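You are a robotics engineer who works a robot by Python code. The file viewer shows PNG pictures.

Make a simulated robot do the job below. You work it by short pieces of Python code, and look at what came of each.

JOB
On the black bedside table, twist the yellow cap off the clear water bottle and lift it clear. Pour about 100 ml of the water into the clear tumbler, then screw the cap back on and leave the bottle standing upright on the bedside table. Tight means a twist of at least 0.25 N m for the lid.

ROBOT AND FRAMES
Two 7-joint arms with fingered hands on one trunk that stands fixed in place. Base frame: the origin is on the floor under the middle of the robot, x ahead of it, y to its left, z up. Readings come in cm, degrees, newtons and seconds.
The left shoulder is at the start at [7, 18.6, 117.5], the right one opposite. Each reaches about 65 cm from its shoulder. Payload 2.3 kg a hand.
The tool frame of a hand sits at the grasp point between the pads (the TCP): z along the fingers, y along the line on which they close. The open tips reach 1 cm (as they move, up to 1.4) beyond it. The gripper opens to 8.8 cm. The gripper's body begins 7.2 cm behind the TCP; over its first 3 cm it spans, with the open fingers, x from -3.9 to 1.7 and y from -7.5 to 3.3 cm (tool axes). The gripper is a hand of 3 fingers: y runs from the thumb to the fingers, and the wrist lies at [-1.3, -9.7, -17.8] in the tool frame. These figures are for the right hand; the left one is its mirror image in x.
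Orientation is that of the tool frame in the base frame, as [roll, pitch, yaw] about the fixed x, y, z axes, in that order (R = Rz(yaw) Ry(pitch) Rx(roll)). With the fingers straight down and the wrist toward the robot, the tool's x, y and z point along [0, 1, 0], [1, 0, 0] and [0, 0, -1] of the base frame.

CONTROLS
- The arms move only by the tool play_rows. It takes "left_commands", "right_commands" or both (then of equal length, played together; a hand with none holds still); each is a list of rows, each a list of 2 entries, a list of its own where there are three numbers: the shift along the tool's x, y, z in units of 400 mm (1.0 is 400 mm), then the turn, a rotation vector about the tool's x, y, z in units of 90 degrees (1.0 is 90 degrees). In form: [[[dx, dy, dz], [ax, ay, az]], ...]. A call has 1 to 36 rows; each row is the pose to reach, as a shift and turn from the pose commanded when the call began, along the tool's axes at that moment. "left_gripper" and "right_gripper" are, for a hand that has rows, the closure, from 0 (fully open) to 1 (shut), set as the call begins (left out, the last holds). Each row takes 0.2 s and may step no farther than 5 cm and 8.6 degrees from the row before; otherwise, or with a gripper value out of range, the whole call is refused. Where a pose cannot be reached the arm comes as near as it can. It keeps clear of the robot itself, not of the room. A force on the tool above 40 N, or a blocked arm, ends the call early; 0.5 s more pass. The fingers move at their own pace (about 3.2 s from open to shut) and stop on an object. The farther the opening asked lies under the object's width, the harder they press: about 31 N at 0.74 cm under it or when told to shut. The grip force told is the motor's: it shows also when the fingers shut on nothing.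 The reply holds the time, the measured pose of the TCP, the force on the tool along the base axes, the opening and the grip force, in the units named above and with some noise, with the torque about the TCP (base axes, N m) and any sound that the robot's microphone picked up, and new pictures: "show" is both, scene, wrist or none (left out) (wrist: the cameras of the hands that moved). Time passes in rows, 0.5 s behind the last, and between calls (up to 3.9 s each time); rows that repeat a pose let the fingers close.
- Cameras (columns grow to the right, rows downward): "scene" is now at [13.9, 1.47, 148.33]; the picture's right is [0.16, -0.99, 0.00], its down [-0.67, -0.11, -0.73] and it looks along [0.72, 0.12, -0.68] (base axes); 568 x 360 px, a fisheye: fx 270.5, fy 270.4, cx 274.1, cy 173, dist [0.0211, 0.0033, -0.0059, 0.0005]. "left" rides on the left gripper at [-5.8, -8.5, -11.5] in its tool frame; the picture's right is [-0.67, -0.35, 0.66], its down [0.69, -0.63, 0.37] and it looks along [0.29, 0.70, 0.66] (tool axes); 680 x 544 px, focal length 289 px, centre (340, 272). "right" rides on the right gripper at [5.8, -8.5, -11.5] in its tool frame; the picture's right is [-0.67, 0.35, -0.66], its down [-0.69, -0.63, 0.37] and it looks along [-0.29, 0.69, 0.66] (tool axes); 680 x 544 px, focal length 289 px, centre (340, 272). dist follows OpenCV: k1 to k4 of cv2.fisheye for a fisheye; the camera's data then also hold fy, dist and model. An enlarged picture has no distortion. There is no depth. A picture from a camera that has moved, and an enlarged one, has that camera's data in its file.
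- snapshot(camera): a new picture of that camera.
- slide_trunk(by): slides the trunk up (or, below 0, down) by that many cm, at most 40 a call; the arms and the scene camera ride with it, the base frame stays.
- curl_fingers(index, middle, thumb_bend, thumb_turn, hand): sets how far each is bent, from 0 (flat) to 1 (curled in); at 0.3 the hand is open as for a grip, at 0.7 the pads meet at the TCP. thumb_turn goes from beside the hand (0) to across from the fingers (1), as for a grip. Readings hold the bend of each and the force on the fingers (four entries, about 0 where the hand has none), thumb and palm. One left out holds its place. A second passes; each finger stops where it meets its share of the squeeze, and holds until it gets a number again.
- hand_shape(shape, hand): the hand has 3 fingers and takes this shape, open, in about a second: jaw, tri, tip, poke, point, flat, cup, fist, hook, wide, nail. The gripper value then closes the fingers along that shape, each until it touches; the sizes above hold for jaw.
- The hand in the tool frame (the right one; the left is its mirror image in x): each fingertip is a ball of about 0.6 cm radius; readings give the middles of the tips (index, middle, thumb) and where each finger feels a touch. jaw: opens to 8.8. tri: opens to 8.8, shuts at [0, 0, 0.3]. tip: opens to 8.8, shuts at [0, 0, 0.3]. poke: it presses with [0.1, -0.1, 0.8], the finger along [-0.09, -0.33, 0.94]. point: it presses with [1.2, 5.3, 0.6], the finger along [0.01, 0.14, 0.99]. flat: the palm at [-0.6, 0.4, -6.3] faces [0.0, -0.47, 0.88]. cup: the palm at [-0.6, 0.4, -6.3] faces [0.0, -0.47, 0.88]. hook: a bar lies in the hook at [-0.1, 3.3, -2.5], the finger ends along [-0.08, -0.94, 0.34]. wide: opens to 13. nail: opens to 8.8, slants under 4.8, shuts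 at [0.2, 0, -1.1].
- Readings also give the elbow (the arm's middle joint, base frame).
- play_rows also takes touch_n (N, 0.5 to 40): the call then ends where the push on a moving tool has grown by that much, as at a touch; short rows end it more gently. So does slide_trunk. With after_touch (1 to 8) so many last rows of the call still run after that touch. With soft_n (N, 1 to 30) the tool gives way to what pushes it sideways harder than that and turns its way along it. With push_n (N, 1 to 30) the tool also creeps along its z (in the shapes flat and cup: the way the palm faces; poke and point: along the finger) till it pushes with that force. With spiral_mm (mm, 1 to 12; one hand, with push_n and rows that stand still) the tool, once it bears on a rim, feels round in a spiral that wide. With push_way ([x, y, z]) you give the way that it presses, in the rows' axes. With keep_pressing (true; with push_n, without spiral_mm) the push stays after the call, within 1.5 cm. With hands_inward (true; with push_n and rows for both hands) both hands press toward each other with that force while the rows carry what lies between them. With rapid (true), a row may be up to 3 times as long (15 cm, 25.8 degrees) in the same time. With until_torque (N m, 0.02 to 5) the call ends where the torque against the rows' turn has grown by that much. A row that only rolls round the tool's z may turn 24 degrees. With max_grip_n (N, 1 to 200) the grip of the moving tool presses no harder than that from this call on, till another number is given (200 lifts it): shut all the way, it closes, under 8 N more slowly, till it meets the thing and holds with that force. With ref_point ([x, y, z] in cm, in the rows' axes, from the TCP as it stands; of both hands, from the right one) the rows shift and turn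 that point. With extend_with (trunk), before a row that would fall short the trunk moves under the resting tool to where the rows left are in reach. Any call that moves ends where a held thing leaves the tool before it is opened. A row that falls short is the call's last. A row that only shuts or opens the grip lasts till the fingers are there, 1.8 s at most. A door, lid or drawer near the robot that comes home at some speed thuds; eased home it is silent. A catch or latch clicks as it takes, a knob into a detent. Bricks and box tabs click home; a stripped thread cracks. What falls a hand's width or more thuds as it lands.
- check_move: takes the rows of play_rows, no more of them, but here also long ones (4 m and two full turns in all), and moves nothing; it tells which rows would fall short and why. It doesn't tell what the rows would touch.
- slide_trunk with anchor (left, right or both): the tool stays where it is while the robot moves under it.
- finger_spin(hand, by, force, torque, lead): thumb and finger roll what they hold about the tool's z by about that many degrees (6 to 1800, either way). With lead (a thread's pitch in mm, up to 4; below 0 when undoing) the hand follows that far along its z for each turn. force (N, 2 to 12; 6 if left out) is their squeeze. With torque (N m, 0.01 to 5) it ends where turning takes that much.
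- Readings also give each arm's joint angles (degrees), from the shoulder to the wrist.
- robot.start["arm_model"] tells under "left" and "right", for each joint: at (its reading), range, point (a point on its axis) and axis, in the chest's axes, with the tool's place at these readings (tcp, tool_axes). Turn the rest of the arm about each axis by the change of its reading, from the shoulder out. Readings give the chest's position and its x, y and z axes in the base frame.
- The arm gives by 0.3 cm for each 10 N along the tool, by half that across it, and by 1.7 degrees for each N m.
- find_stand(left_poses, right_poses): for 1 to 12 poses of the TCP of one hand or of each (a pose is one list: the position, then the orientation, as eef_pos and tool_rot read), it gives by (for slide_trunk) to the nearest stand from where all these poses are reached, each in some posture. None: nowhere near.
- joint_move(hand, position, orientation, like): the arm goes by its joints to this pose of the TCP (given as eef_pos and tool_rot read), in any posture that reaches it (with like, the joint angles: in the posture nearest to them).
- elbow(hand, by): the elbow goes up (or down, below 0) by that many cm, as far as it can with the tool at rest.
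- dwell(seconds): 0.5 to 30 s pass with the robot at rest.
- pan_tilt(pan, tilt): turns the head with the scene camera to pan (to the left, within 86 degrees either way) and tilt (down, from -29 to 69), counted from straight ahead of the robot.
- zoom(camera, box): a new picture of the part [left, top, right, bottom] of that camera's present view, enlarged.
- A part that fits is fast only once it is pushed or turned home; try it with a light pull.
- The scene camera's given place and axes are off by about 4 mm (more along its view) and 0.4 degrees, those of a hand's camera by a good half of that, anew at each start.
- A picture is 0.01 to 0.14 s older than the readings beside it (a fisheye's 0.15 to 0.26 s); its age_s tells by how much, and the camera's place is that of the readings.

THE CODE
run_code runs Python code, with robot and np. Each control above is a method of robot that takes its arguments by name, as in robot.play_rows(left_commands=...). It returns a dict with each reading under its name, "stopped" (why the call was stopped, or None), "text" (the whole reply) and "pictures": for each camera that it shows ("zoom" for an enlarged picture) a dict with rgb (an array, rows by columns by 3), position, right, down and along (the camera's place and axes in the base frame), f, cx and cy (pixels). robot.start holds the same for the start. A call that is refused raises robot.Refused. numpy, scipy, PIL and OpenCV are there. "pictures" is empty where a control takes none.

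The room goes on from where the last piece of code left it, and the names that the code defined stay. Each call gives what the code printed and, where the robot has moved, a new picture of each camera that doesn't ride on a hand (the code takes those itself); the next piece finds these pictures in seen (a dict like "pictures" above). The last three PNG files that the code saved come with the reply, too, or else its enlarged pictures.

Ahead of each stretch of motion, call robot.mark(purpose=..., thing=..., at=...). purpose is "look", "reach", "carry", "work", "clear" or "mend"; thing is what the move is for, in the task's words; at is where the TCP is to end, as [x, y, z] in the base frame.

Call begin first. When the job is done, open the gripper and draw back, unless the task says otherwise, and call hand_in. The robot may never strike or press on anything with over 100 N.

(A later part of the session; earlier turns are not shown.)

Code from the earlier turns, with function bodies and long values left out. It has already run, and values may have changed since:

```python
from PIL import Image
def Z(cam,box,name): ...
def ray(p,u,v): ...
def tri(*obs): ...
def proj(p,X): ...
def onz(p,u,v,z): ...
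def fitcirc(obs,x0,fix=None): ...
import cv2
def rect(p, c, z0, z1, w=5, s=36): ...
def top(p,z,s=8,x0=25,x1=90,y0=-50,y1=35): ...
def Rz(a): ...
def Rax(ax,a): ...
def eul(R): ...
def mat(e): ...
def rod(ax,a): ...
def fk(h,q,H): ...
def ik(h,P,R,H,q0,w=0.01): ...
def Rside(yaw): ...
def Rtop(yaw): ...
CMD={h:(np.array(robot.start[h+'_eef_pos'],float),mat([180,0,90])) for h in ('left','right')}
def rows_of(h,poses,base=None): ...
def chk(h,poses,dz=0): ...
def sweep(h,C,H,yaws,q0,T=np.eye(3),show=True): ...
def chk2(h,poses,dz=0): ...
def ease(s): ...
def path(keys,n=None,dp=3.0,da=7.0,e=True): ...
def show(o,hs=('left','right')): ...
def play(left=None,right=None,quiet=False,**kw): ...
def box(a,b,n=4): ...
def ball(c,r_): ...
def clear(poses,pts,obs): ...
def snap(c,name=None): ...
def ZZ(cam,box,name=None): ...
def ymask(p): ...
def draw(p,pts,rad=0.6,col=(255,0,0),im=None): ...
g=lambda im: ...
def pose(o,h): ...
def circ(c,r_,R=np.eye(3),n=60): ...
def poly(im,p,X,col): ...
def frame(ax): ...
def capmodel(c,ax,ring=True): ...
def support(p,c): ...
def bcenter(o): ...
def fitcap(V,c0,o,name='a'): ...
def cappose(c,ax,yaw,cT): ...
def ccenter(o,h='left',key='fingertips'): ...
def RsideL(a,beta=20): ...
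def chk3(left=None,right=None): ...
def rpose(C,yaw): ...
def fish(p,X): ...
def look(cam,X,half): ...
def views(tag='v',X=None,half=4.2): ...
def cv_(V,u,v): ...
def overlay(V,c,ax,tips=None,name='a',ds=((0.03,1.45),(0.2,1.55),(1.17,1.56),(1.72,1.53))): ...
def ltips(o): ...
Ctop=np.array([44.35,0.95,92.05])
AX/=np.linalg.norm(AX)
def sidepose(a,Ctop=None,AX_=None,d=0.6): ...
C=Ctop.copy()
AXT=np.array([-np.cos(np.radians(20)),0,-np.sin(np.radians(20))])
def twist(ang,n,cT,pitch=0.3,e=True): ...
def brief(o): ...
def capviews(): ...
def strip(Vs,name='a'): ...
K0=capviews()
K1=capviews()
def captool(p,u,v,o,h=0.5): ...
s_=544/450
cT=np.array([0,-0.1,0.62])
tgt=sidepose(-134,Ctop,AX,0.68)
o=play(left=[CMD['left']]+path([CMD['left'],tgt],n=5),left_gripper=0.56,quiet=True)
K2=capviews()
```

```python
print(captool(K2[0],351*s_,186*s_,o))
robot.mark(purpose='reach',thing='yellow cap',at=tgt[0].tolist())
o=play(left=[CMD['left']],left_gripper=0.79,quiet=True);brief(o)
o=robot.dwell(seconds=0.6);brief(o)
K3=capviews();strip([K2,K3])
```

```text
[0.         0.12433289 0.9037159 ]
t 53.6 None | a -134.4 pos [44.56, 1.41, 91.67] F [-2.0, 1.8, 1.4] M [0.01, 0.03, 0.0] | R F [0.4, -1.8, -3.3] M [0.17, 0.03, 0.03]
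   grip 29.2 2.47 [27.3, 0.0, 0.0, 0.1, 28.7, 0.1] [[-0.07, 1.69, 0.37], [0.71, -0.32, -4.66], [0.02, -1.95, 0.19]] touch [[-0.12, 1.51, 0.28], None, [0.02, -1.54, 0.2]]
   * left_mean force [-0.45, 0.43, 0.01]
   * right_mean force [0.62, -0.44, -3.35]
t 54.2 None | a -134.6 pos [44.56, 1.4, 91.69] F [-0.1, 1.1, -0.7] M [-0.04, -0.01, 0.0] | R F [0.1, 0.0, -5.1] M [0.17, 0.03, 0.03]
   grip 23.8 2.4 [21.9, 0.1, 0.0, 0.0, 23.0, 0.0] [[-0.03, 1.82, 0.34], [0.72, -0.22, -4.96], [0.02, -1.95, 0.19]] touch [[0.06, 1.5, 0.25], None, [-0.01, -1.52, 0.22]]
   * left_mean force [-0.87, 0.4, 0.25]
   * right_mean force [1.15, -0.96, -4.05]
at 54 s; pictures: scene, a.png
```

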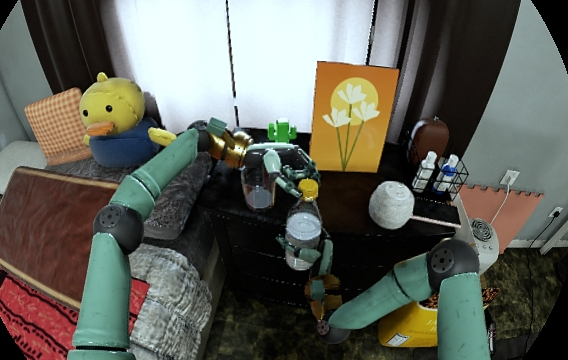

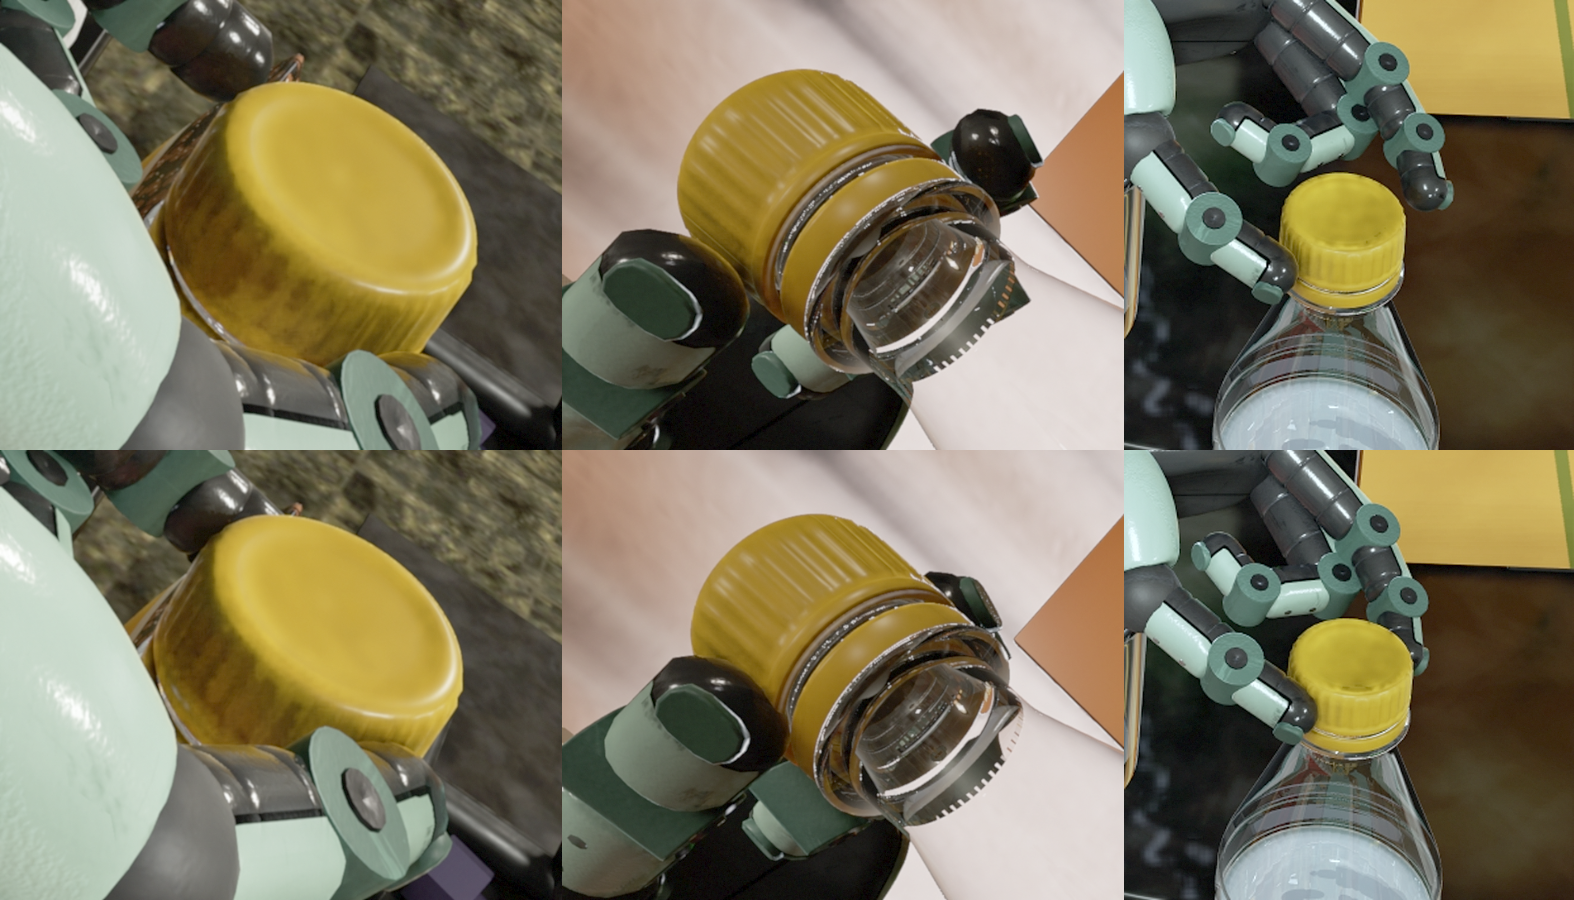

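```python
cT=np.array([0,-0.05,0.22])
robot.mark(purpose='work',thing='yellow cap',at=CMD['left'][0].tolist())
o=play(left=[CMD['left']]+twist(12,4,cT),left_gripper=0.828,quiet=True);brief(o)
K4=capviews();strip([K3,K4])
```

```text
t 55.7 None | a -123.3 pos [44.44, 1.29, 91.58] F [-0.5, 1.5, 0.5] M [0.06, 0.08, -0.36] | R F [1.5, -1.8, -5.3] M [0.24, -0.02, 0.4]
   grip 30.5 2.38 [29.9, 0.0, 0.1, 0.1, 31.6, 0.0] [[-0.13, 1.81, 0.33], [0.72, -0.22, -4.96], [0.12, -1.74, 0.11]] touch [[-0.04, 1.71, 0.31], None, [0.06, -1.4, 0.2]]
at 56 s; pictures: scene, a.png
```

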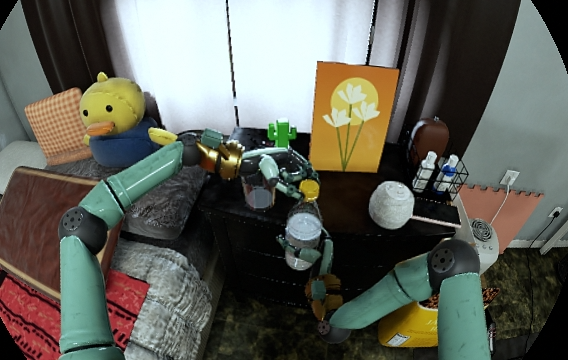

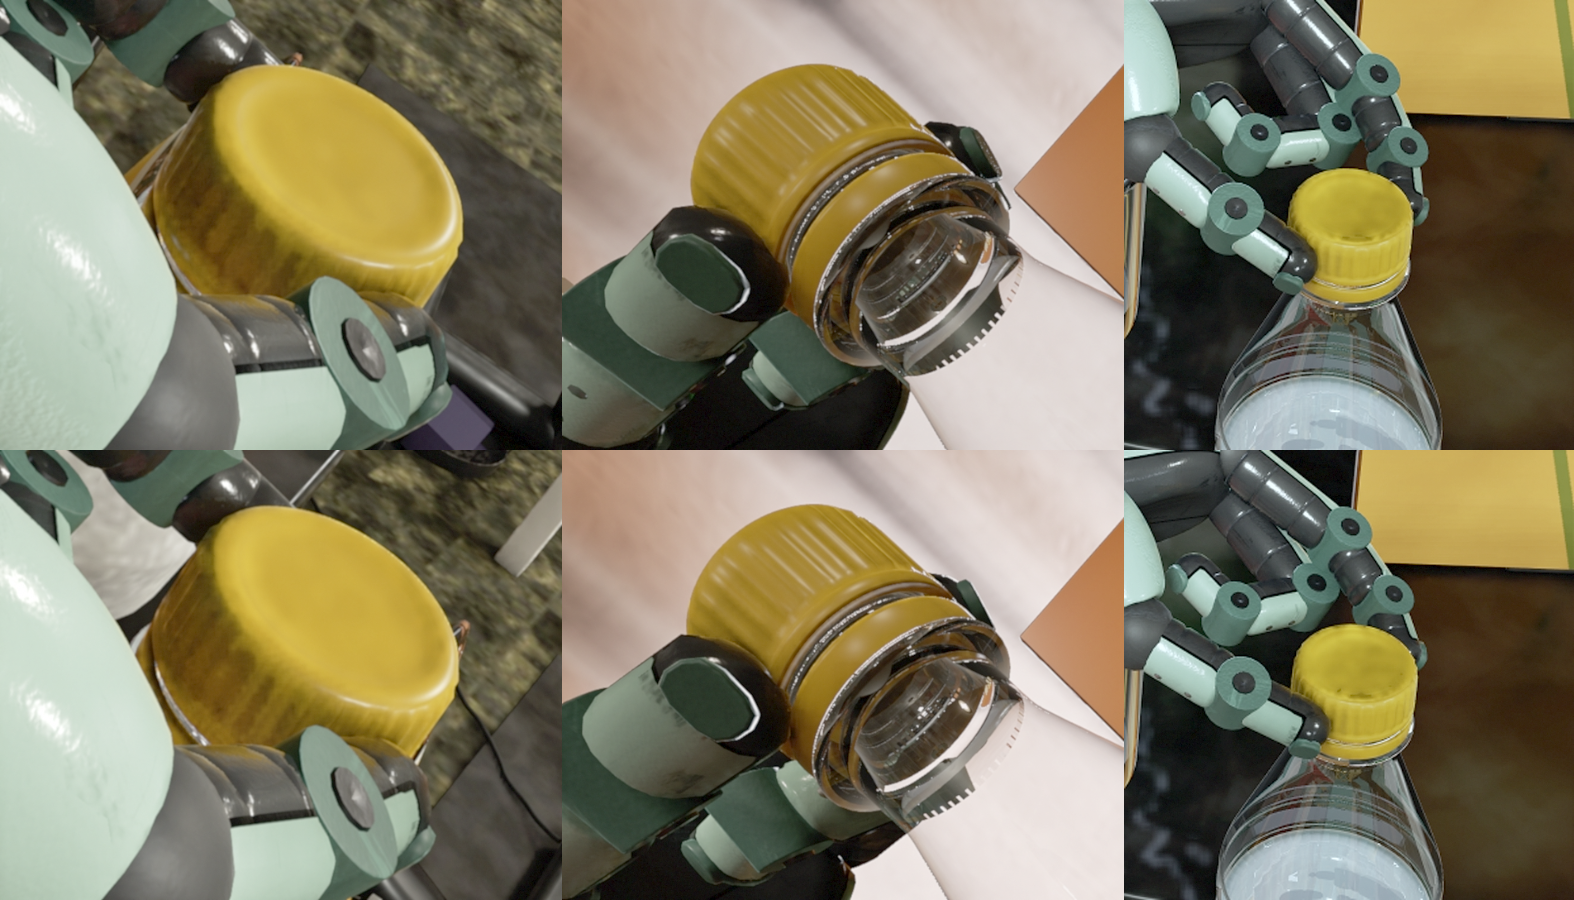

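```python
cT=np.array([0,0.0,0.25])
o=play(left=twist(12,3,cT),quiet=True);brief(o)
K5=capviews();strip([K4,K5]);r9=snap('right','r9')
```

```text
t 56.7 None | a -111.4 pos [44.45, 1.31, 91.84] F [-1.2, 0.3, 0.1] M [0.01, 0.05, -0.39] | R F [2.0, -1.7, -5.3] M [0.17, 0.03, 0.44]
   grip 30.7 2.35 [30.3, 0.0, 0.0, 0.0, 31.8, 0.0] [[-0.12, 1.87, 0.4], [0.72, -0.22, -4.96], [0.12, -1.74, 0.11]] touch [[-0.09, 1.71, 0.36], None, [0.14, -1.37, 0.17]]
at 57 s; pictures: scene, a.png, r9.png
```

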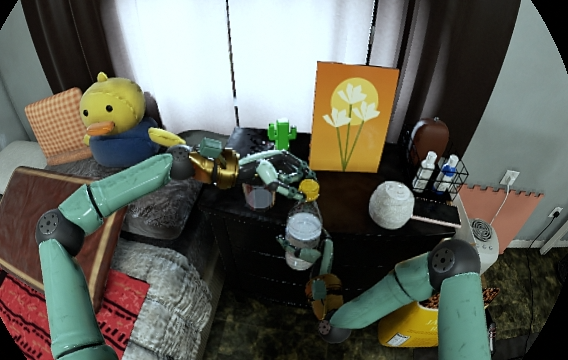

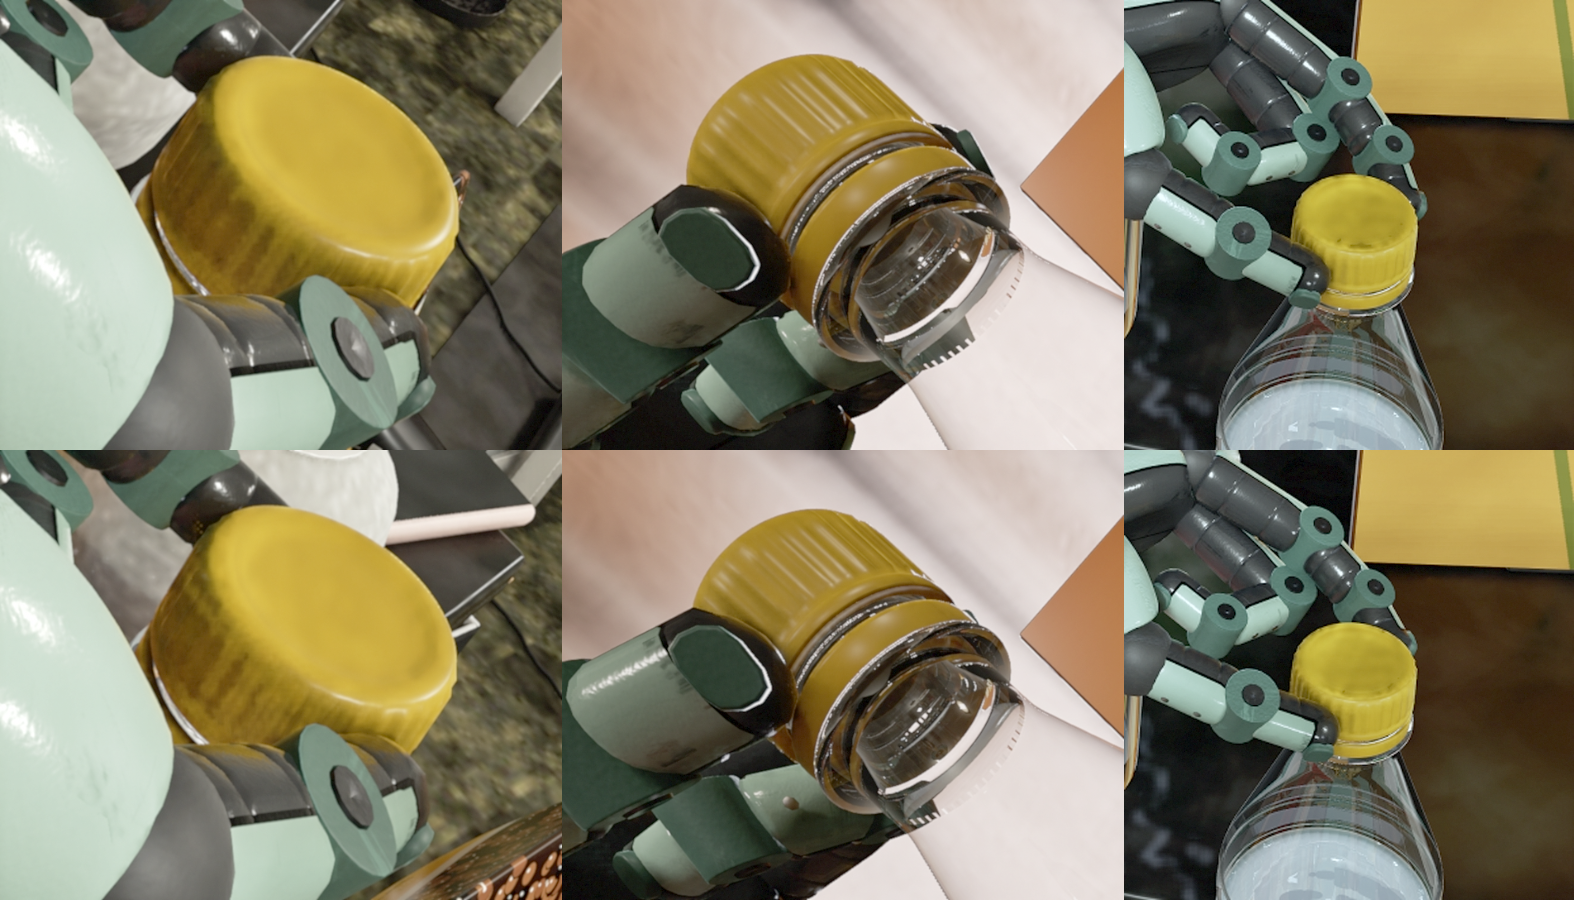

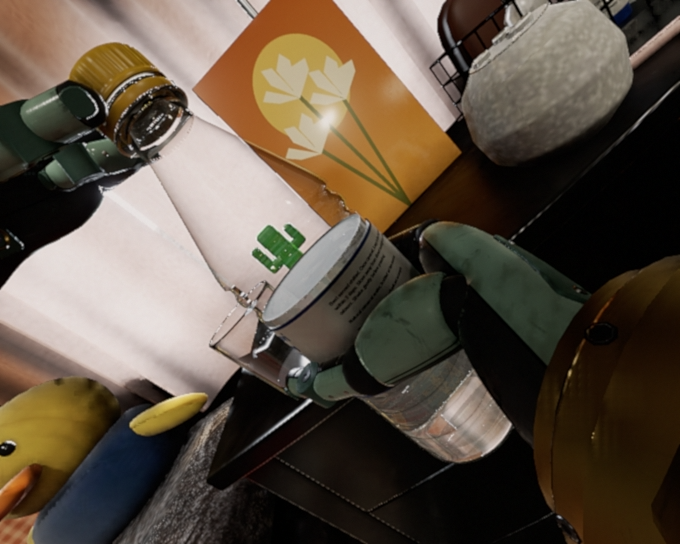

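```python
cT=np.array([0,0.05,0.25])
o=play(left=twist(42,7,cT),quiet=True);brief(o)
K6=capviews();strip([K5,K6]);r10=snap('right','r9')
```

```text
t 59.0 None | a -68.9 pos [44.38, 1.29, 91.77] F [-1.1, 1.0, -1.1] M [0.0, -0.05, -0.04] | R F [1.6, -1.9, -2.7] M [0.18, 0.11, 0.03]
   grip 31.3 2.35 [28.3, 0.0, 0.0, 0.0, 29.2, 0.1] [[-0.08, 1.93, 0.28], [0.72, -0.22, -4.96], [-0.05, -1.84, 0.27]] touch [[0.01, 1.61, 0.28], None, [-0.1, -1.49, 0.23]]
at 59 s; pictures: scene, a.png, r9.png
```

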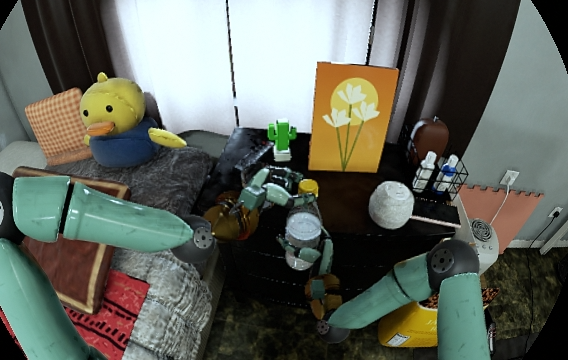

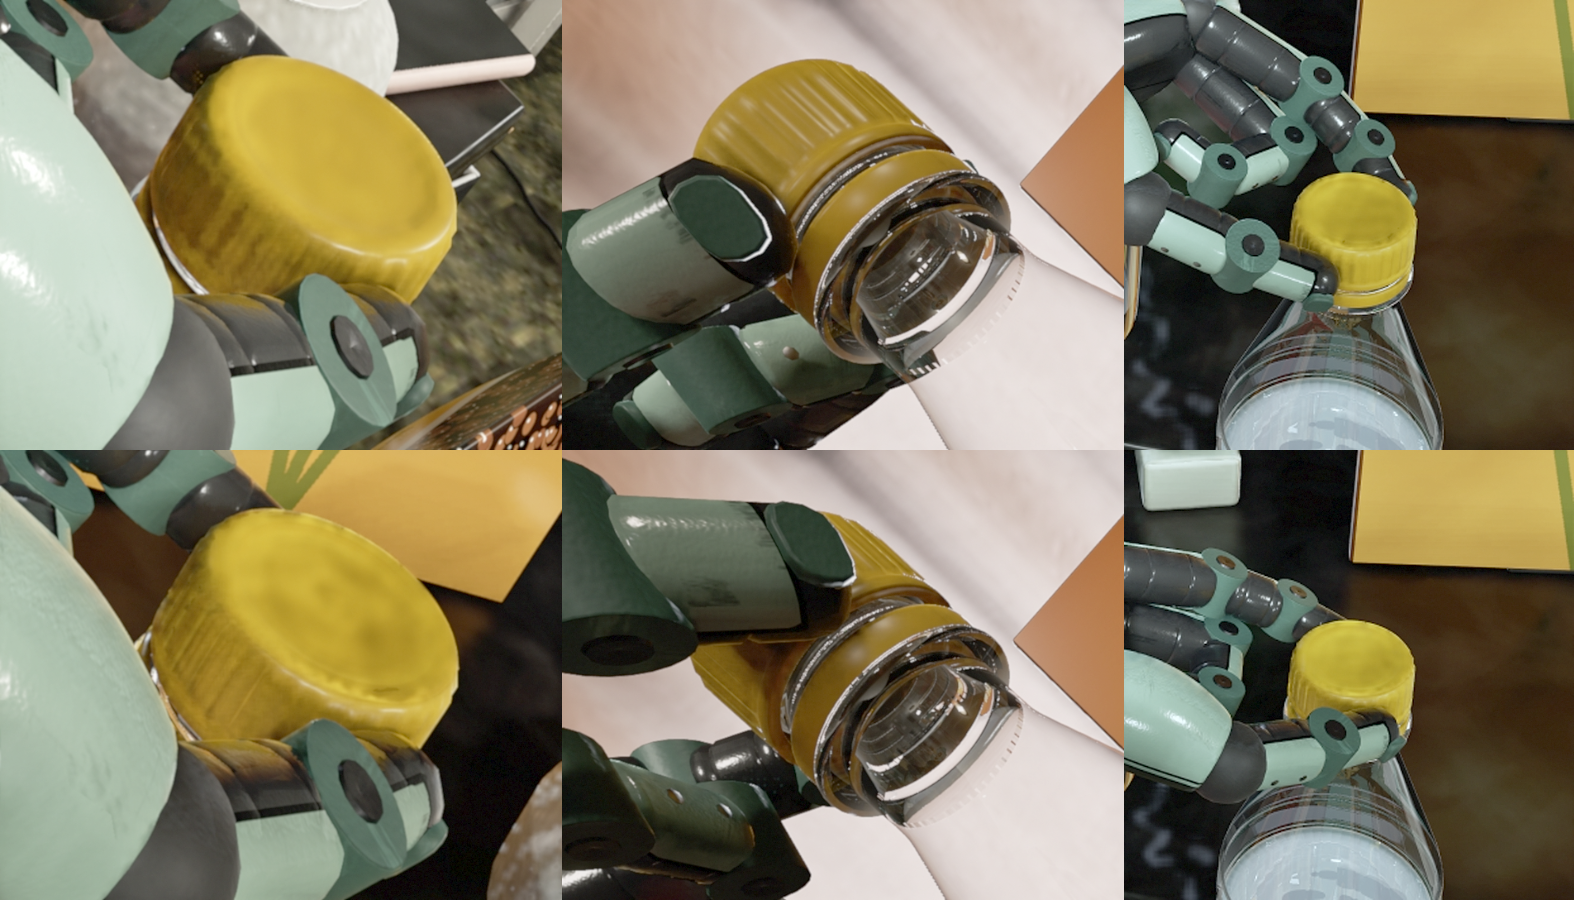

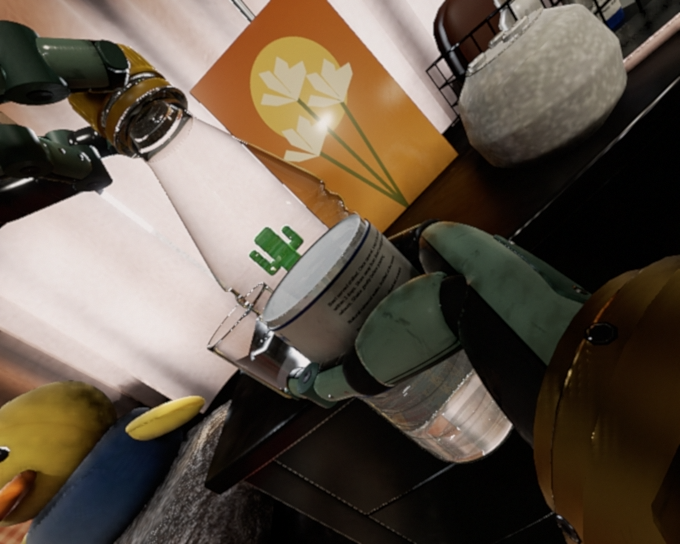

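```python
pl=twist(58,9,cT);c=chk3(pl);print(c)
if c.startswith('every'):
    o=play(left=pl,quiet=True);brief(o);print(o['left_joint angles'])
K7=capviews();strip([K6,K7])
```

```text
every row is in reach
t 61.3 None | a -10.7 pos [44.25, 0.89, 91.76] F [-1.9, 2.1, -0.4] M [0.07, 0.02, -0.02] | R F [1.4, -1.3, -4.5] M [0.26, 0.08, 0.1]
   grip 31.2 2.35 [29.6, 0.1, 0.0, 0.0, 28.3, 0.0] [[-0.08, 1.93, 0.28], [0.72, -0.22, -4.96], [-0.05, -1.84, 0.27]] touch [[-0.15, 1.54, 0.37], None, [-0.06, -1.41, 0.18]]
[146.4, -13.7, 58.4, 103.9, 84.1, 89.5, 29.3]
at 61 s; pictures: scene, a.png
```

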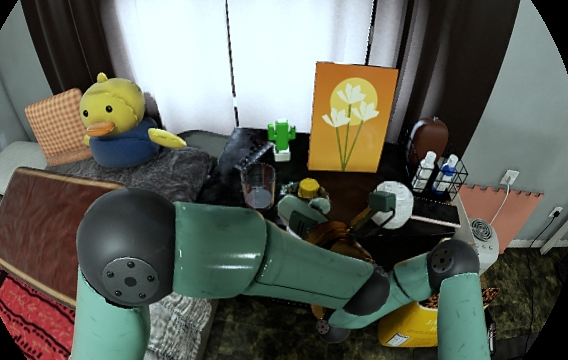

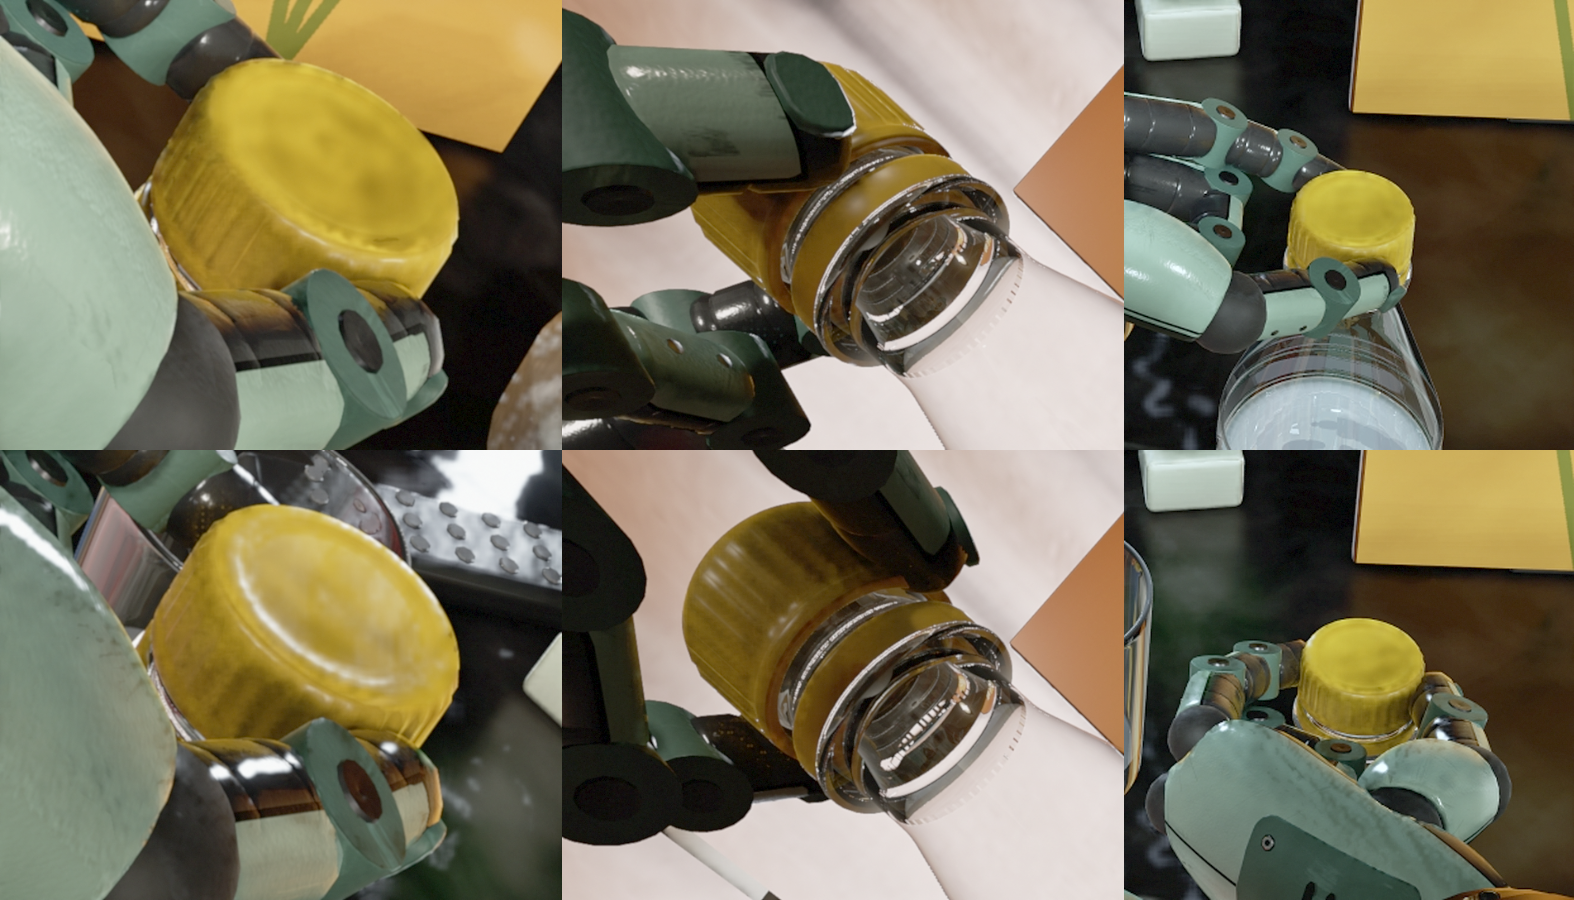

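```python
turned=112
def swingback(ang,shift=(0,0,0),n=None):
    n=n or int(np.ceil(abs(ang)*1.22/8.4))
    pl=twist(ang,n,cT,0)
    return [(P+np.array(shift)*min(1,(i+1)/4),R) for i,(P,R) in enumerate(pl)]
pl=swingback(-128,(-0.1,0.1,0),19);c=chk3(pl);print(c)
robot.mark(purpose='work',thing='yellow cap',at=pl[-1][0].tolist())
o=play(left=[CMD['left']]+pl,left_gripper=0.5,quiet=True);brief(o)
K8=capviews();strip([K3,K8])
```

```text
every row is in reach
t 66.6 None | a -138.6 pos [45.07, 1.11, 91.69] F [0.2, -0.3, -0.7] M [0.02, 0.0, 0.01] | R F [0.3, -0.1, -3.5] M [0.05, -0.07, 0.0]
   grip 0.0 4.51 [0.0, 0.0, 0.1, 0.0, 0.0, 0.1] [[-0.11, 2.77, 0.37], [0.72, -0.28, -3.99], [0.02, -2.89, 0.26]] touch None
at 67 s; pictures: scene, a.png
```

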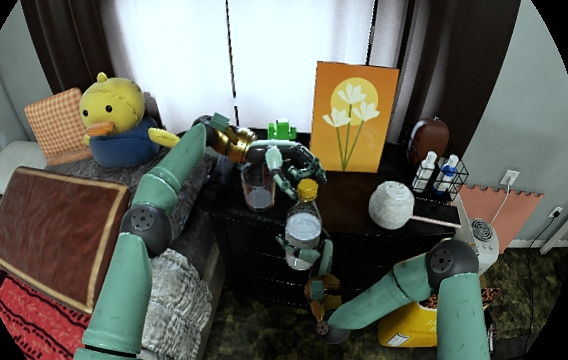

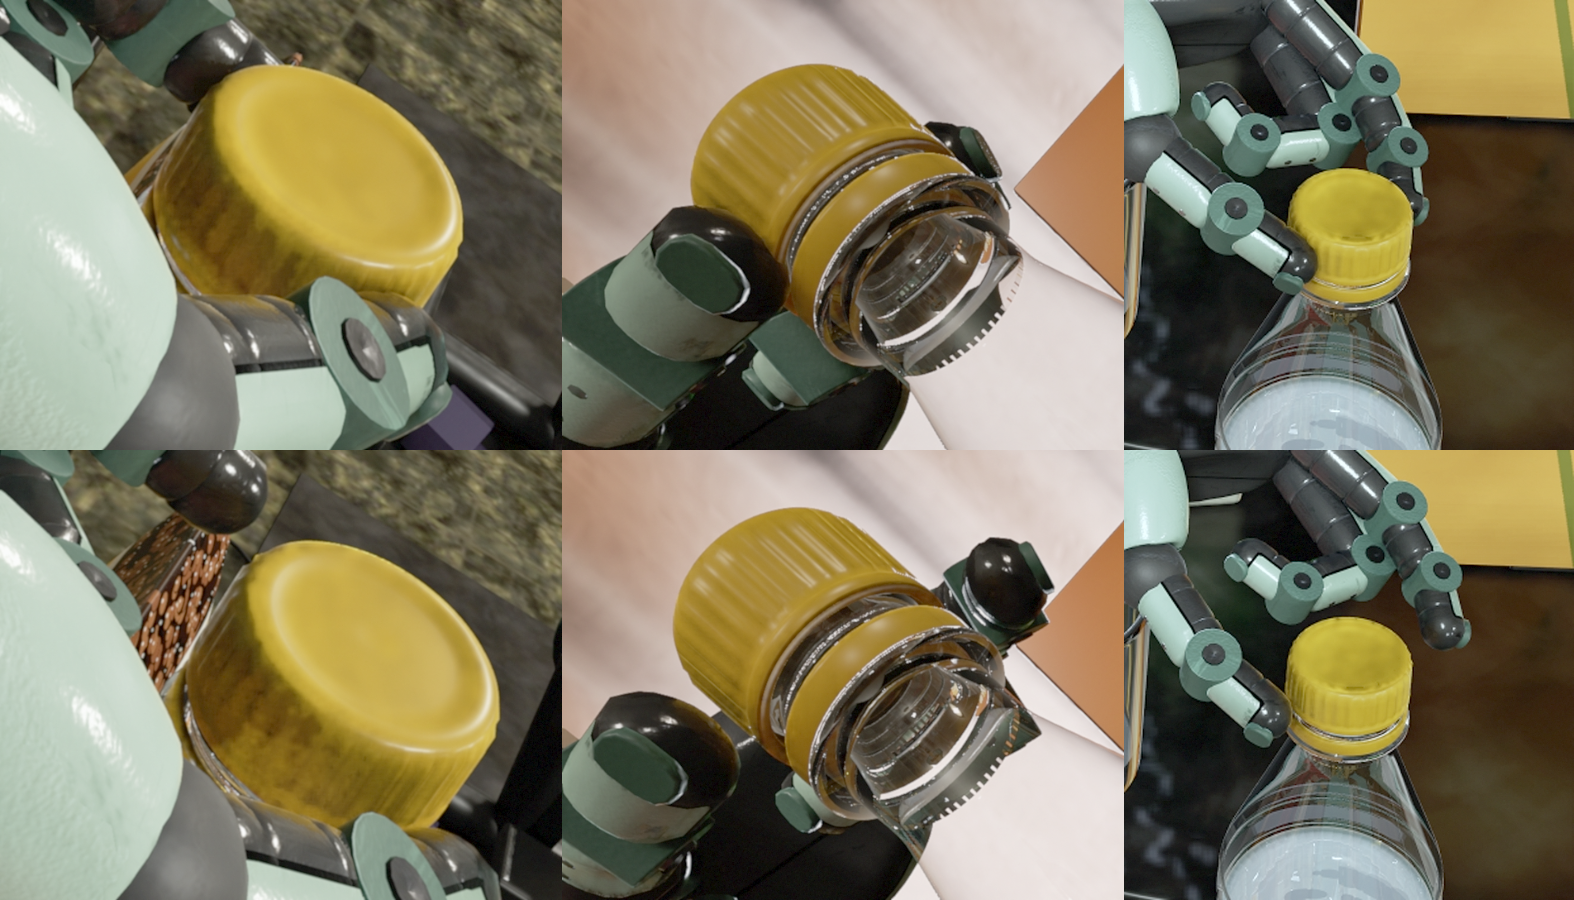

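```python
def trim(K,u,v,o,tu=345,tv=174):
    d=captool(K[0],u*s_,v*s_,o)-captool(K[0],tu*s_,tv*s_,o)
    d=d-AXT*(d@AXT);P,R=CMD['left'];print('trim',d.round(2));return (P+R@d,R)
tgt=trim(K8,373,195,o)
o=play(left=[tgt],left_gripper=0.6,quiet=True)
o=play(left=[tgt],left_gripper=0.785,quiet=True);brief(o)
K9=capviews()
def centered(o):
    t=o.get('left_touch')
    return t is not None and t[0] is not None and t[2] is not None and t[0][1]-t[2][1]>2.92
if centered(o):
    cT=np.array([0,-0.05,0.25])
    o=play(left=twist(127,19,cT),quiet=True);brief(o);turned+=127
K10=capviews();strip([K9,K10])
```

```text
trim [-0.08 -0.3   0.21]
t 68.7 None | a -138.7 pos [44.48, 1.36, 91.78] F [-1.5, 1.0, -0.1] M [0.01, 0.05, 0.02] | R F [1.0, -0.4, -3.0] M [0.08, 0.02, 0.0]
   grip 19.4 2.23 [22.9, 0.0, 0.1, 0.1, 23.8, 0.0] [[-0.13, 1.85, 0.27], [0.73, -0.31, -4.45], [0.03, -1.79, 0.4]] touch [[-0.1, 1.57, 0.29], None, [0.04, -1.53, 0.29]]
   * left_mean force [-0.68, 0.31, -0.02]
   * right_mean force [0.53, -0.34, -3.7]
t 73.0 None | a -11.4 pos [43.9, 1.24, 91.94] F [3.0, -0.3, 0.2] M [0.12, -0.03, -0.02] | R F [-1.6, 0.3, -4.1] M [-0.02, -0.37, -0.02]
   grip 24.9 2.35 [22.0, 0.1, 0.0, 0.0, 21.5, 0.0] [[-0.06, 1.87, 0.25], [0.71, -0.22, -4.84], [-0.15, -1.86, 0.23]] touch [[-0.11, 1.59, 0.38], None, [-0.18, -1.55, 0.3]]
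at 73 s; pictures: scene, a.png
```

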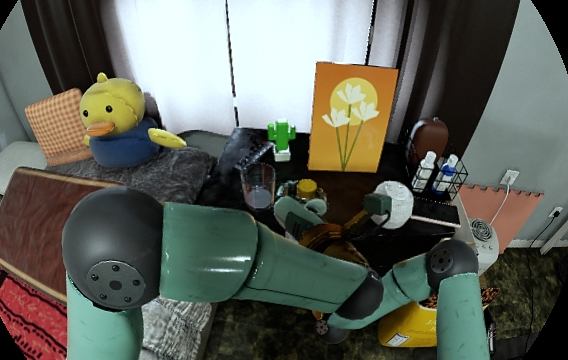

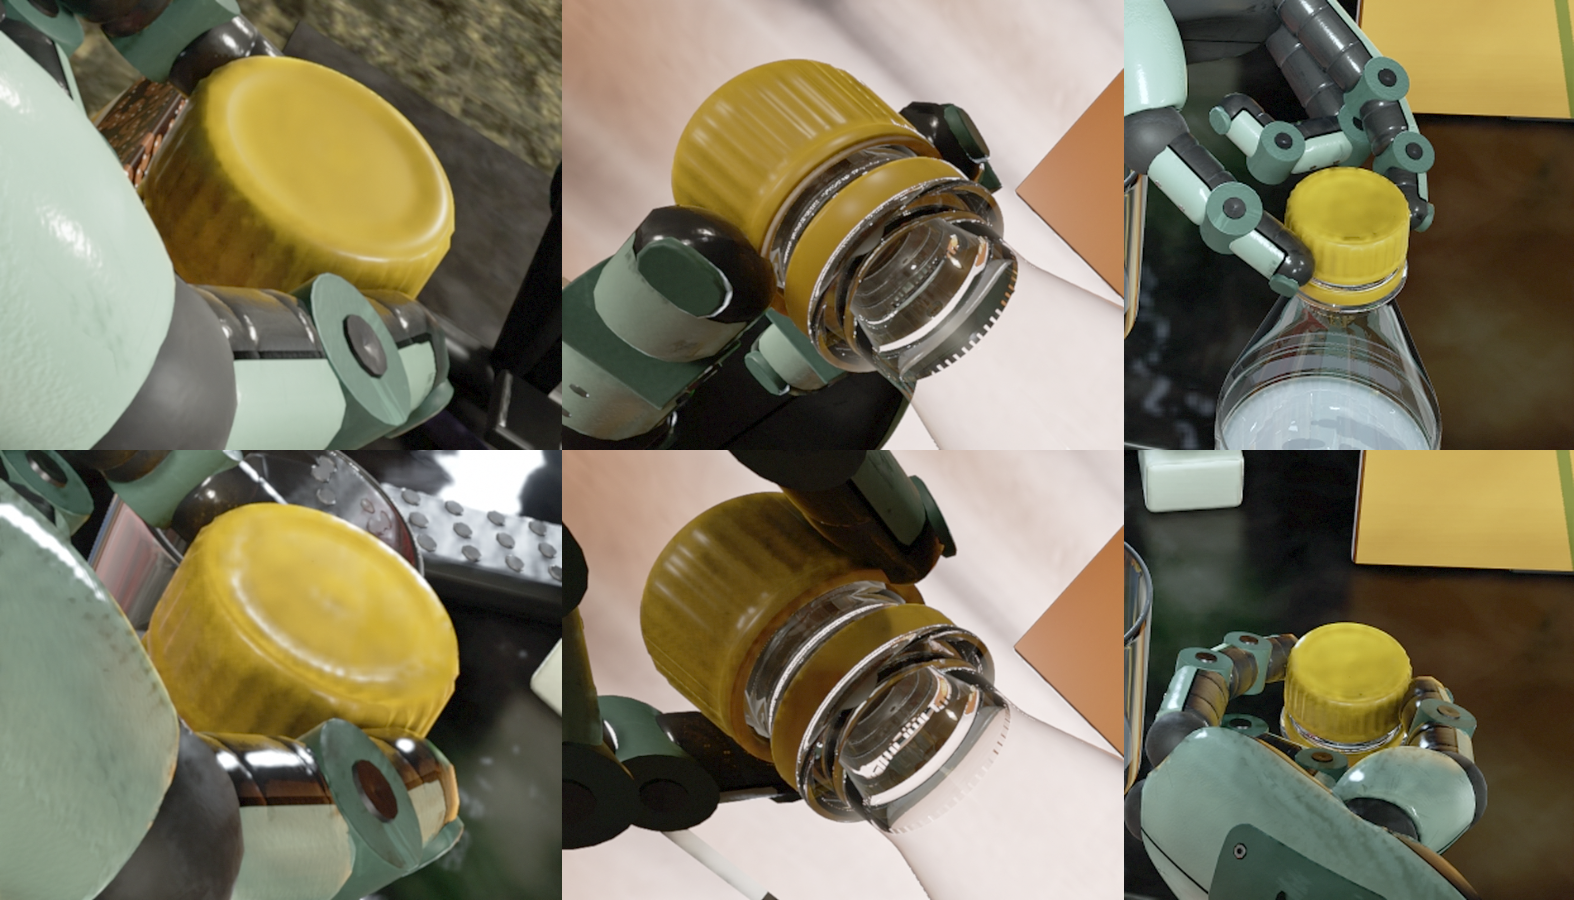

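```python
print(CMD['left'][0])
pl=swingback(-126,(0.0,0.0,0),19)
pl=[(P+np.array([0.3,0,0])*np.sin(np.pi*min(1,(i+1)/17)),R) for i,(P,R) in enumerate(pl)]
o=play(left=[CMD['left']]+pl,left_gripper=0.5,quiet=True);brief(o);print(CMD['left'][0])
K11=capviews();strip([K8,K11])
```

```text
[43.95975286  1.45356405 91.79569867]
t 78.4 None | a -137.5 pos [44.46, 1.51, 92.06] F [0.2, 0.5, 0.6] M [-0.04, -0.03, 0.01] | R F [0.0, 0.0, -3.3] M [0.12, -0.07, -0.01]
   grip 0.1 4.37 [0.1, 0.0, 0.1, 0.0, 0.1, 0.0] [[0.01, 2.83, 0.44], [0.69, -0.38, -3.99], [-0.03, -2.93, 0.34]] touch None
[44.38643104  1.48318507 91.77946726]
at 78 s; pictures: scene, a.png
```

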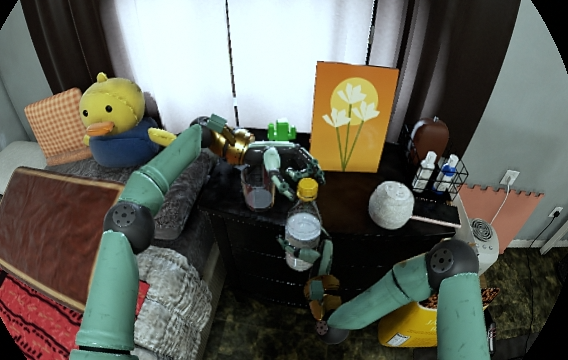

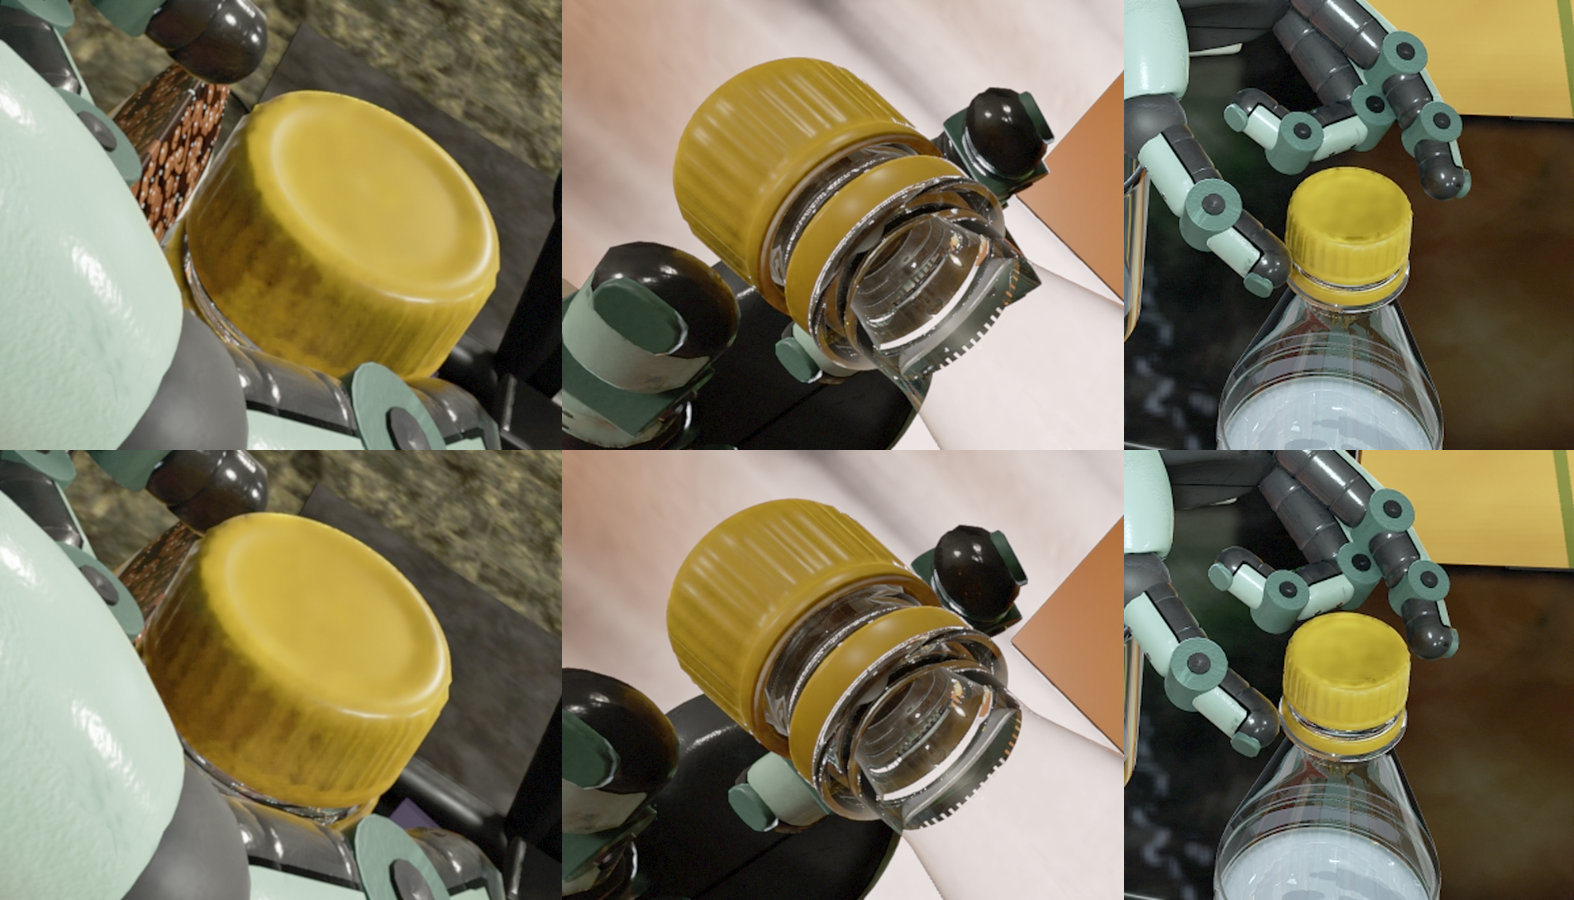

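```python
def drift(pl,d): n=len(pl);return [(P+np.array(d)*ease((i+1)/n),R) for i,(P,R) in enumerate(pl)]
tgt=trim(K11,327,165,o)
o=play(left=[tgt],left_gripper=0.6,quiet=True)
o=play(left=[tgt],left_gripper=0.785,quiet=True);brief(o)
K12=capviews()
if centered(o):
    pl=twist(126,19,cT);d=np.array([44.18,1.4,0])-pl[-1][0];d[2]=0.0;print(d)
    pl=drift(pl,d)
    P_,R_=pl[-1];pl+=[(P_+0.15*R_@AXT,R_),(P_+0.3*R_@AXT,R_)]
    o=play(left=pl,quiet=True);brief(o);turned+=126
K13=capviews();strip([K12,K13])
```

```text
trim [ 0.06  0.12 -0.16]
t 80.5 None | a -137.4 pos [44.7, 1.46, 92.06] F [0.2, 0.5, 0.1] M [0.0, 0.0, -0.04] | R F [0.4, 0.1, -3.6] M [0.11, 0.0, 0.04]
   grip 20.0 2.18 [25.7, 0.0, 0.0, 0.0, 26.3, 0.1] [[-0.03, 1.72, 0.35], [0.77, -0.36, -4.63], [0.0, -1.87, 0.24]] touch [[-0.02, 1.48, 0.25], None, [0.03, -1.56, 0.36]]
   * left_mean force [-0.43, 0.39, 0.05]
   * right_mean force [0.23, -0.19, -3.8]
[ 0.00590631 -0.08524628  0.        ]
t 85.8 None | a -11.7 pos [44.13, 1.41, 92.16] F [1.3, -0.3, 0.2] M [0.01, 0.02, 0.0] | R F [-0.8, 0.0, -4.1] M [0.04, -0.12, -0.02]
   grip 16.6 2.3 [15.7, 0.0, 0.0, 0.1, 15.8, 0.0] [[-0.05, 1.77, 0.29], [0.59, -0.15, -4.91], [0.02, -2.04, 0.24]] touch [[0.02, 1.51, 0.24], None, [-0.04, -1.71, 0.25]]
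at 86 s; pictures: scene, a.png
```

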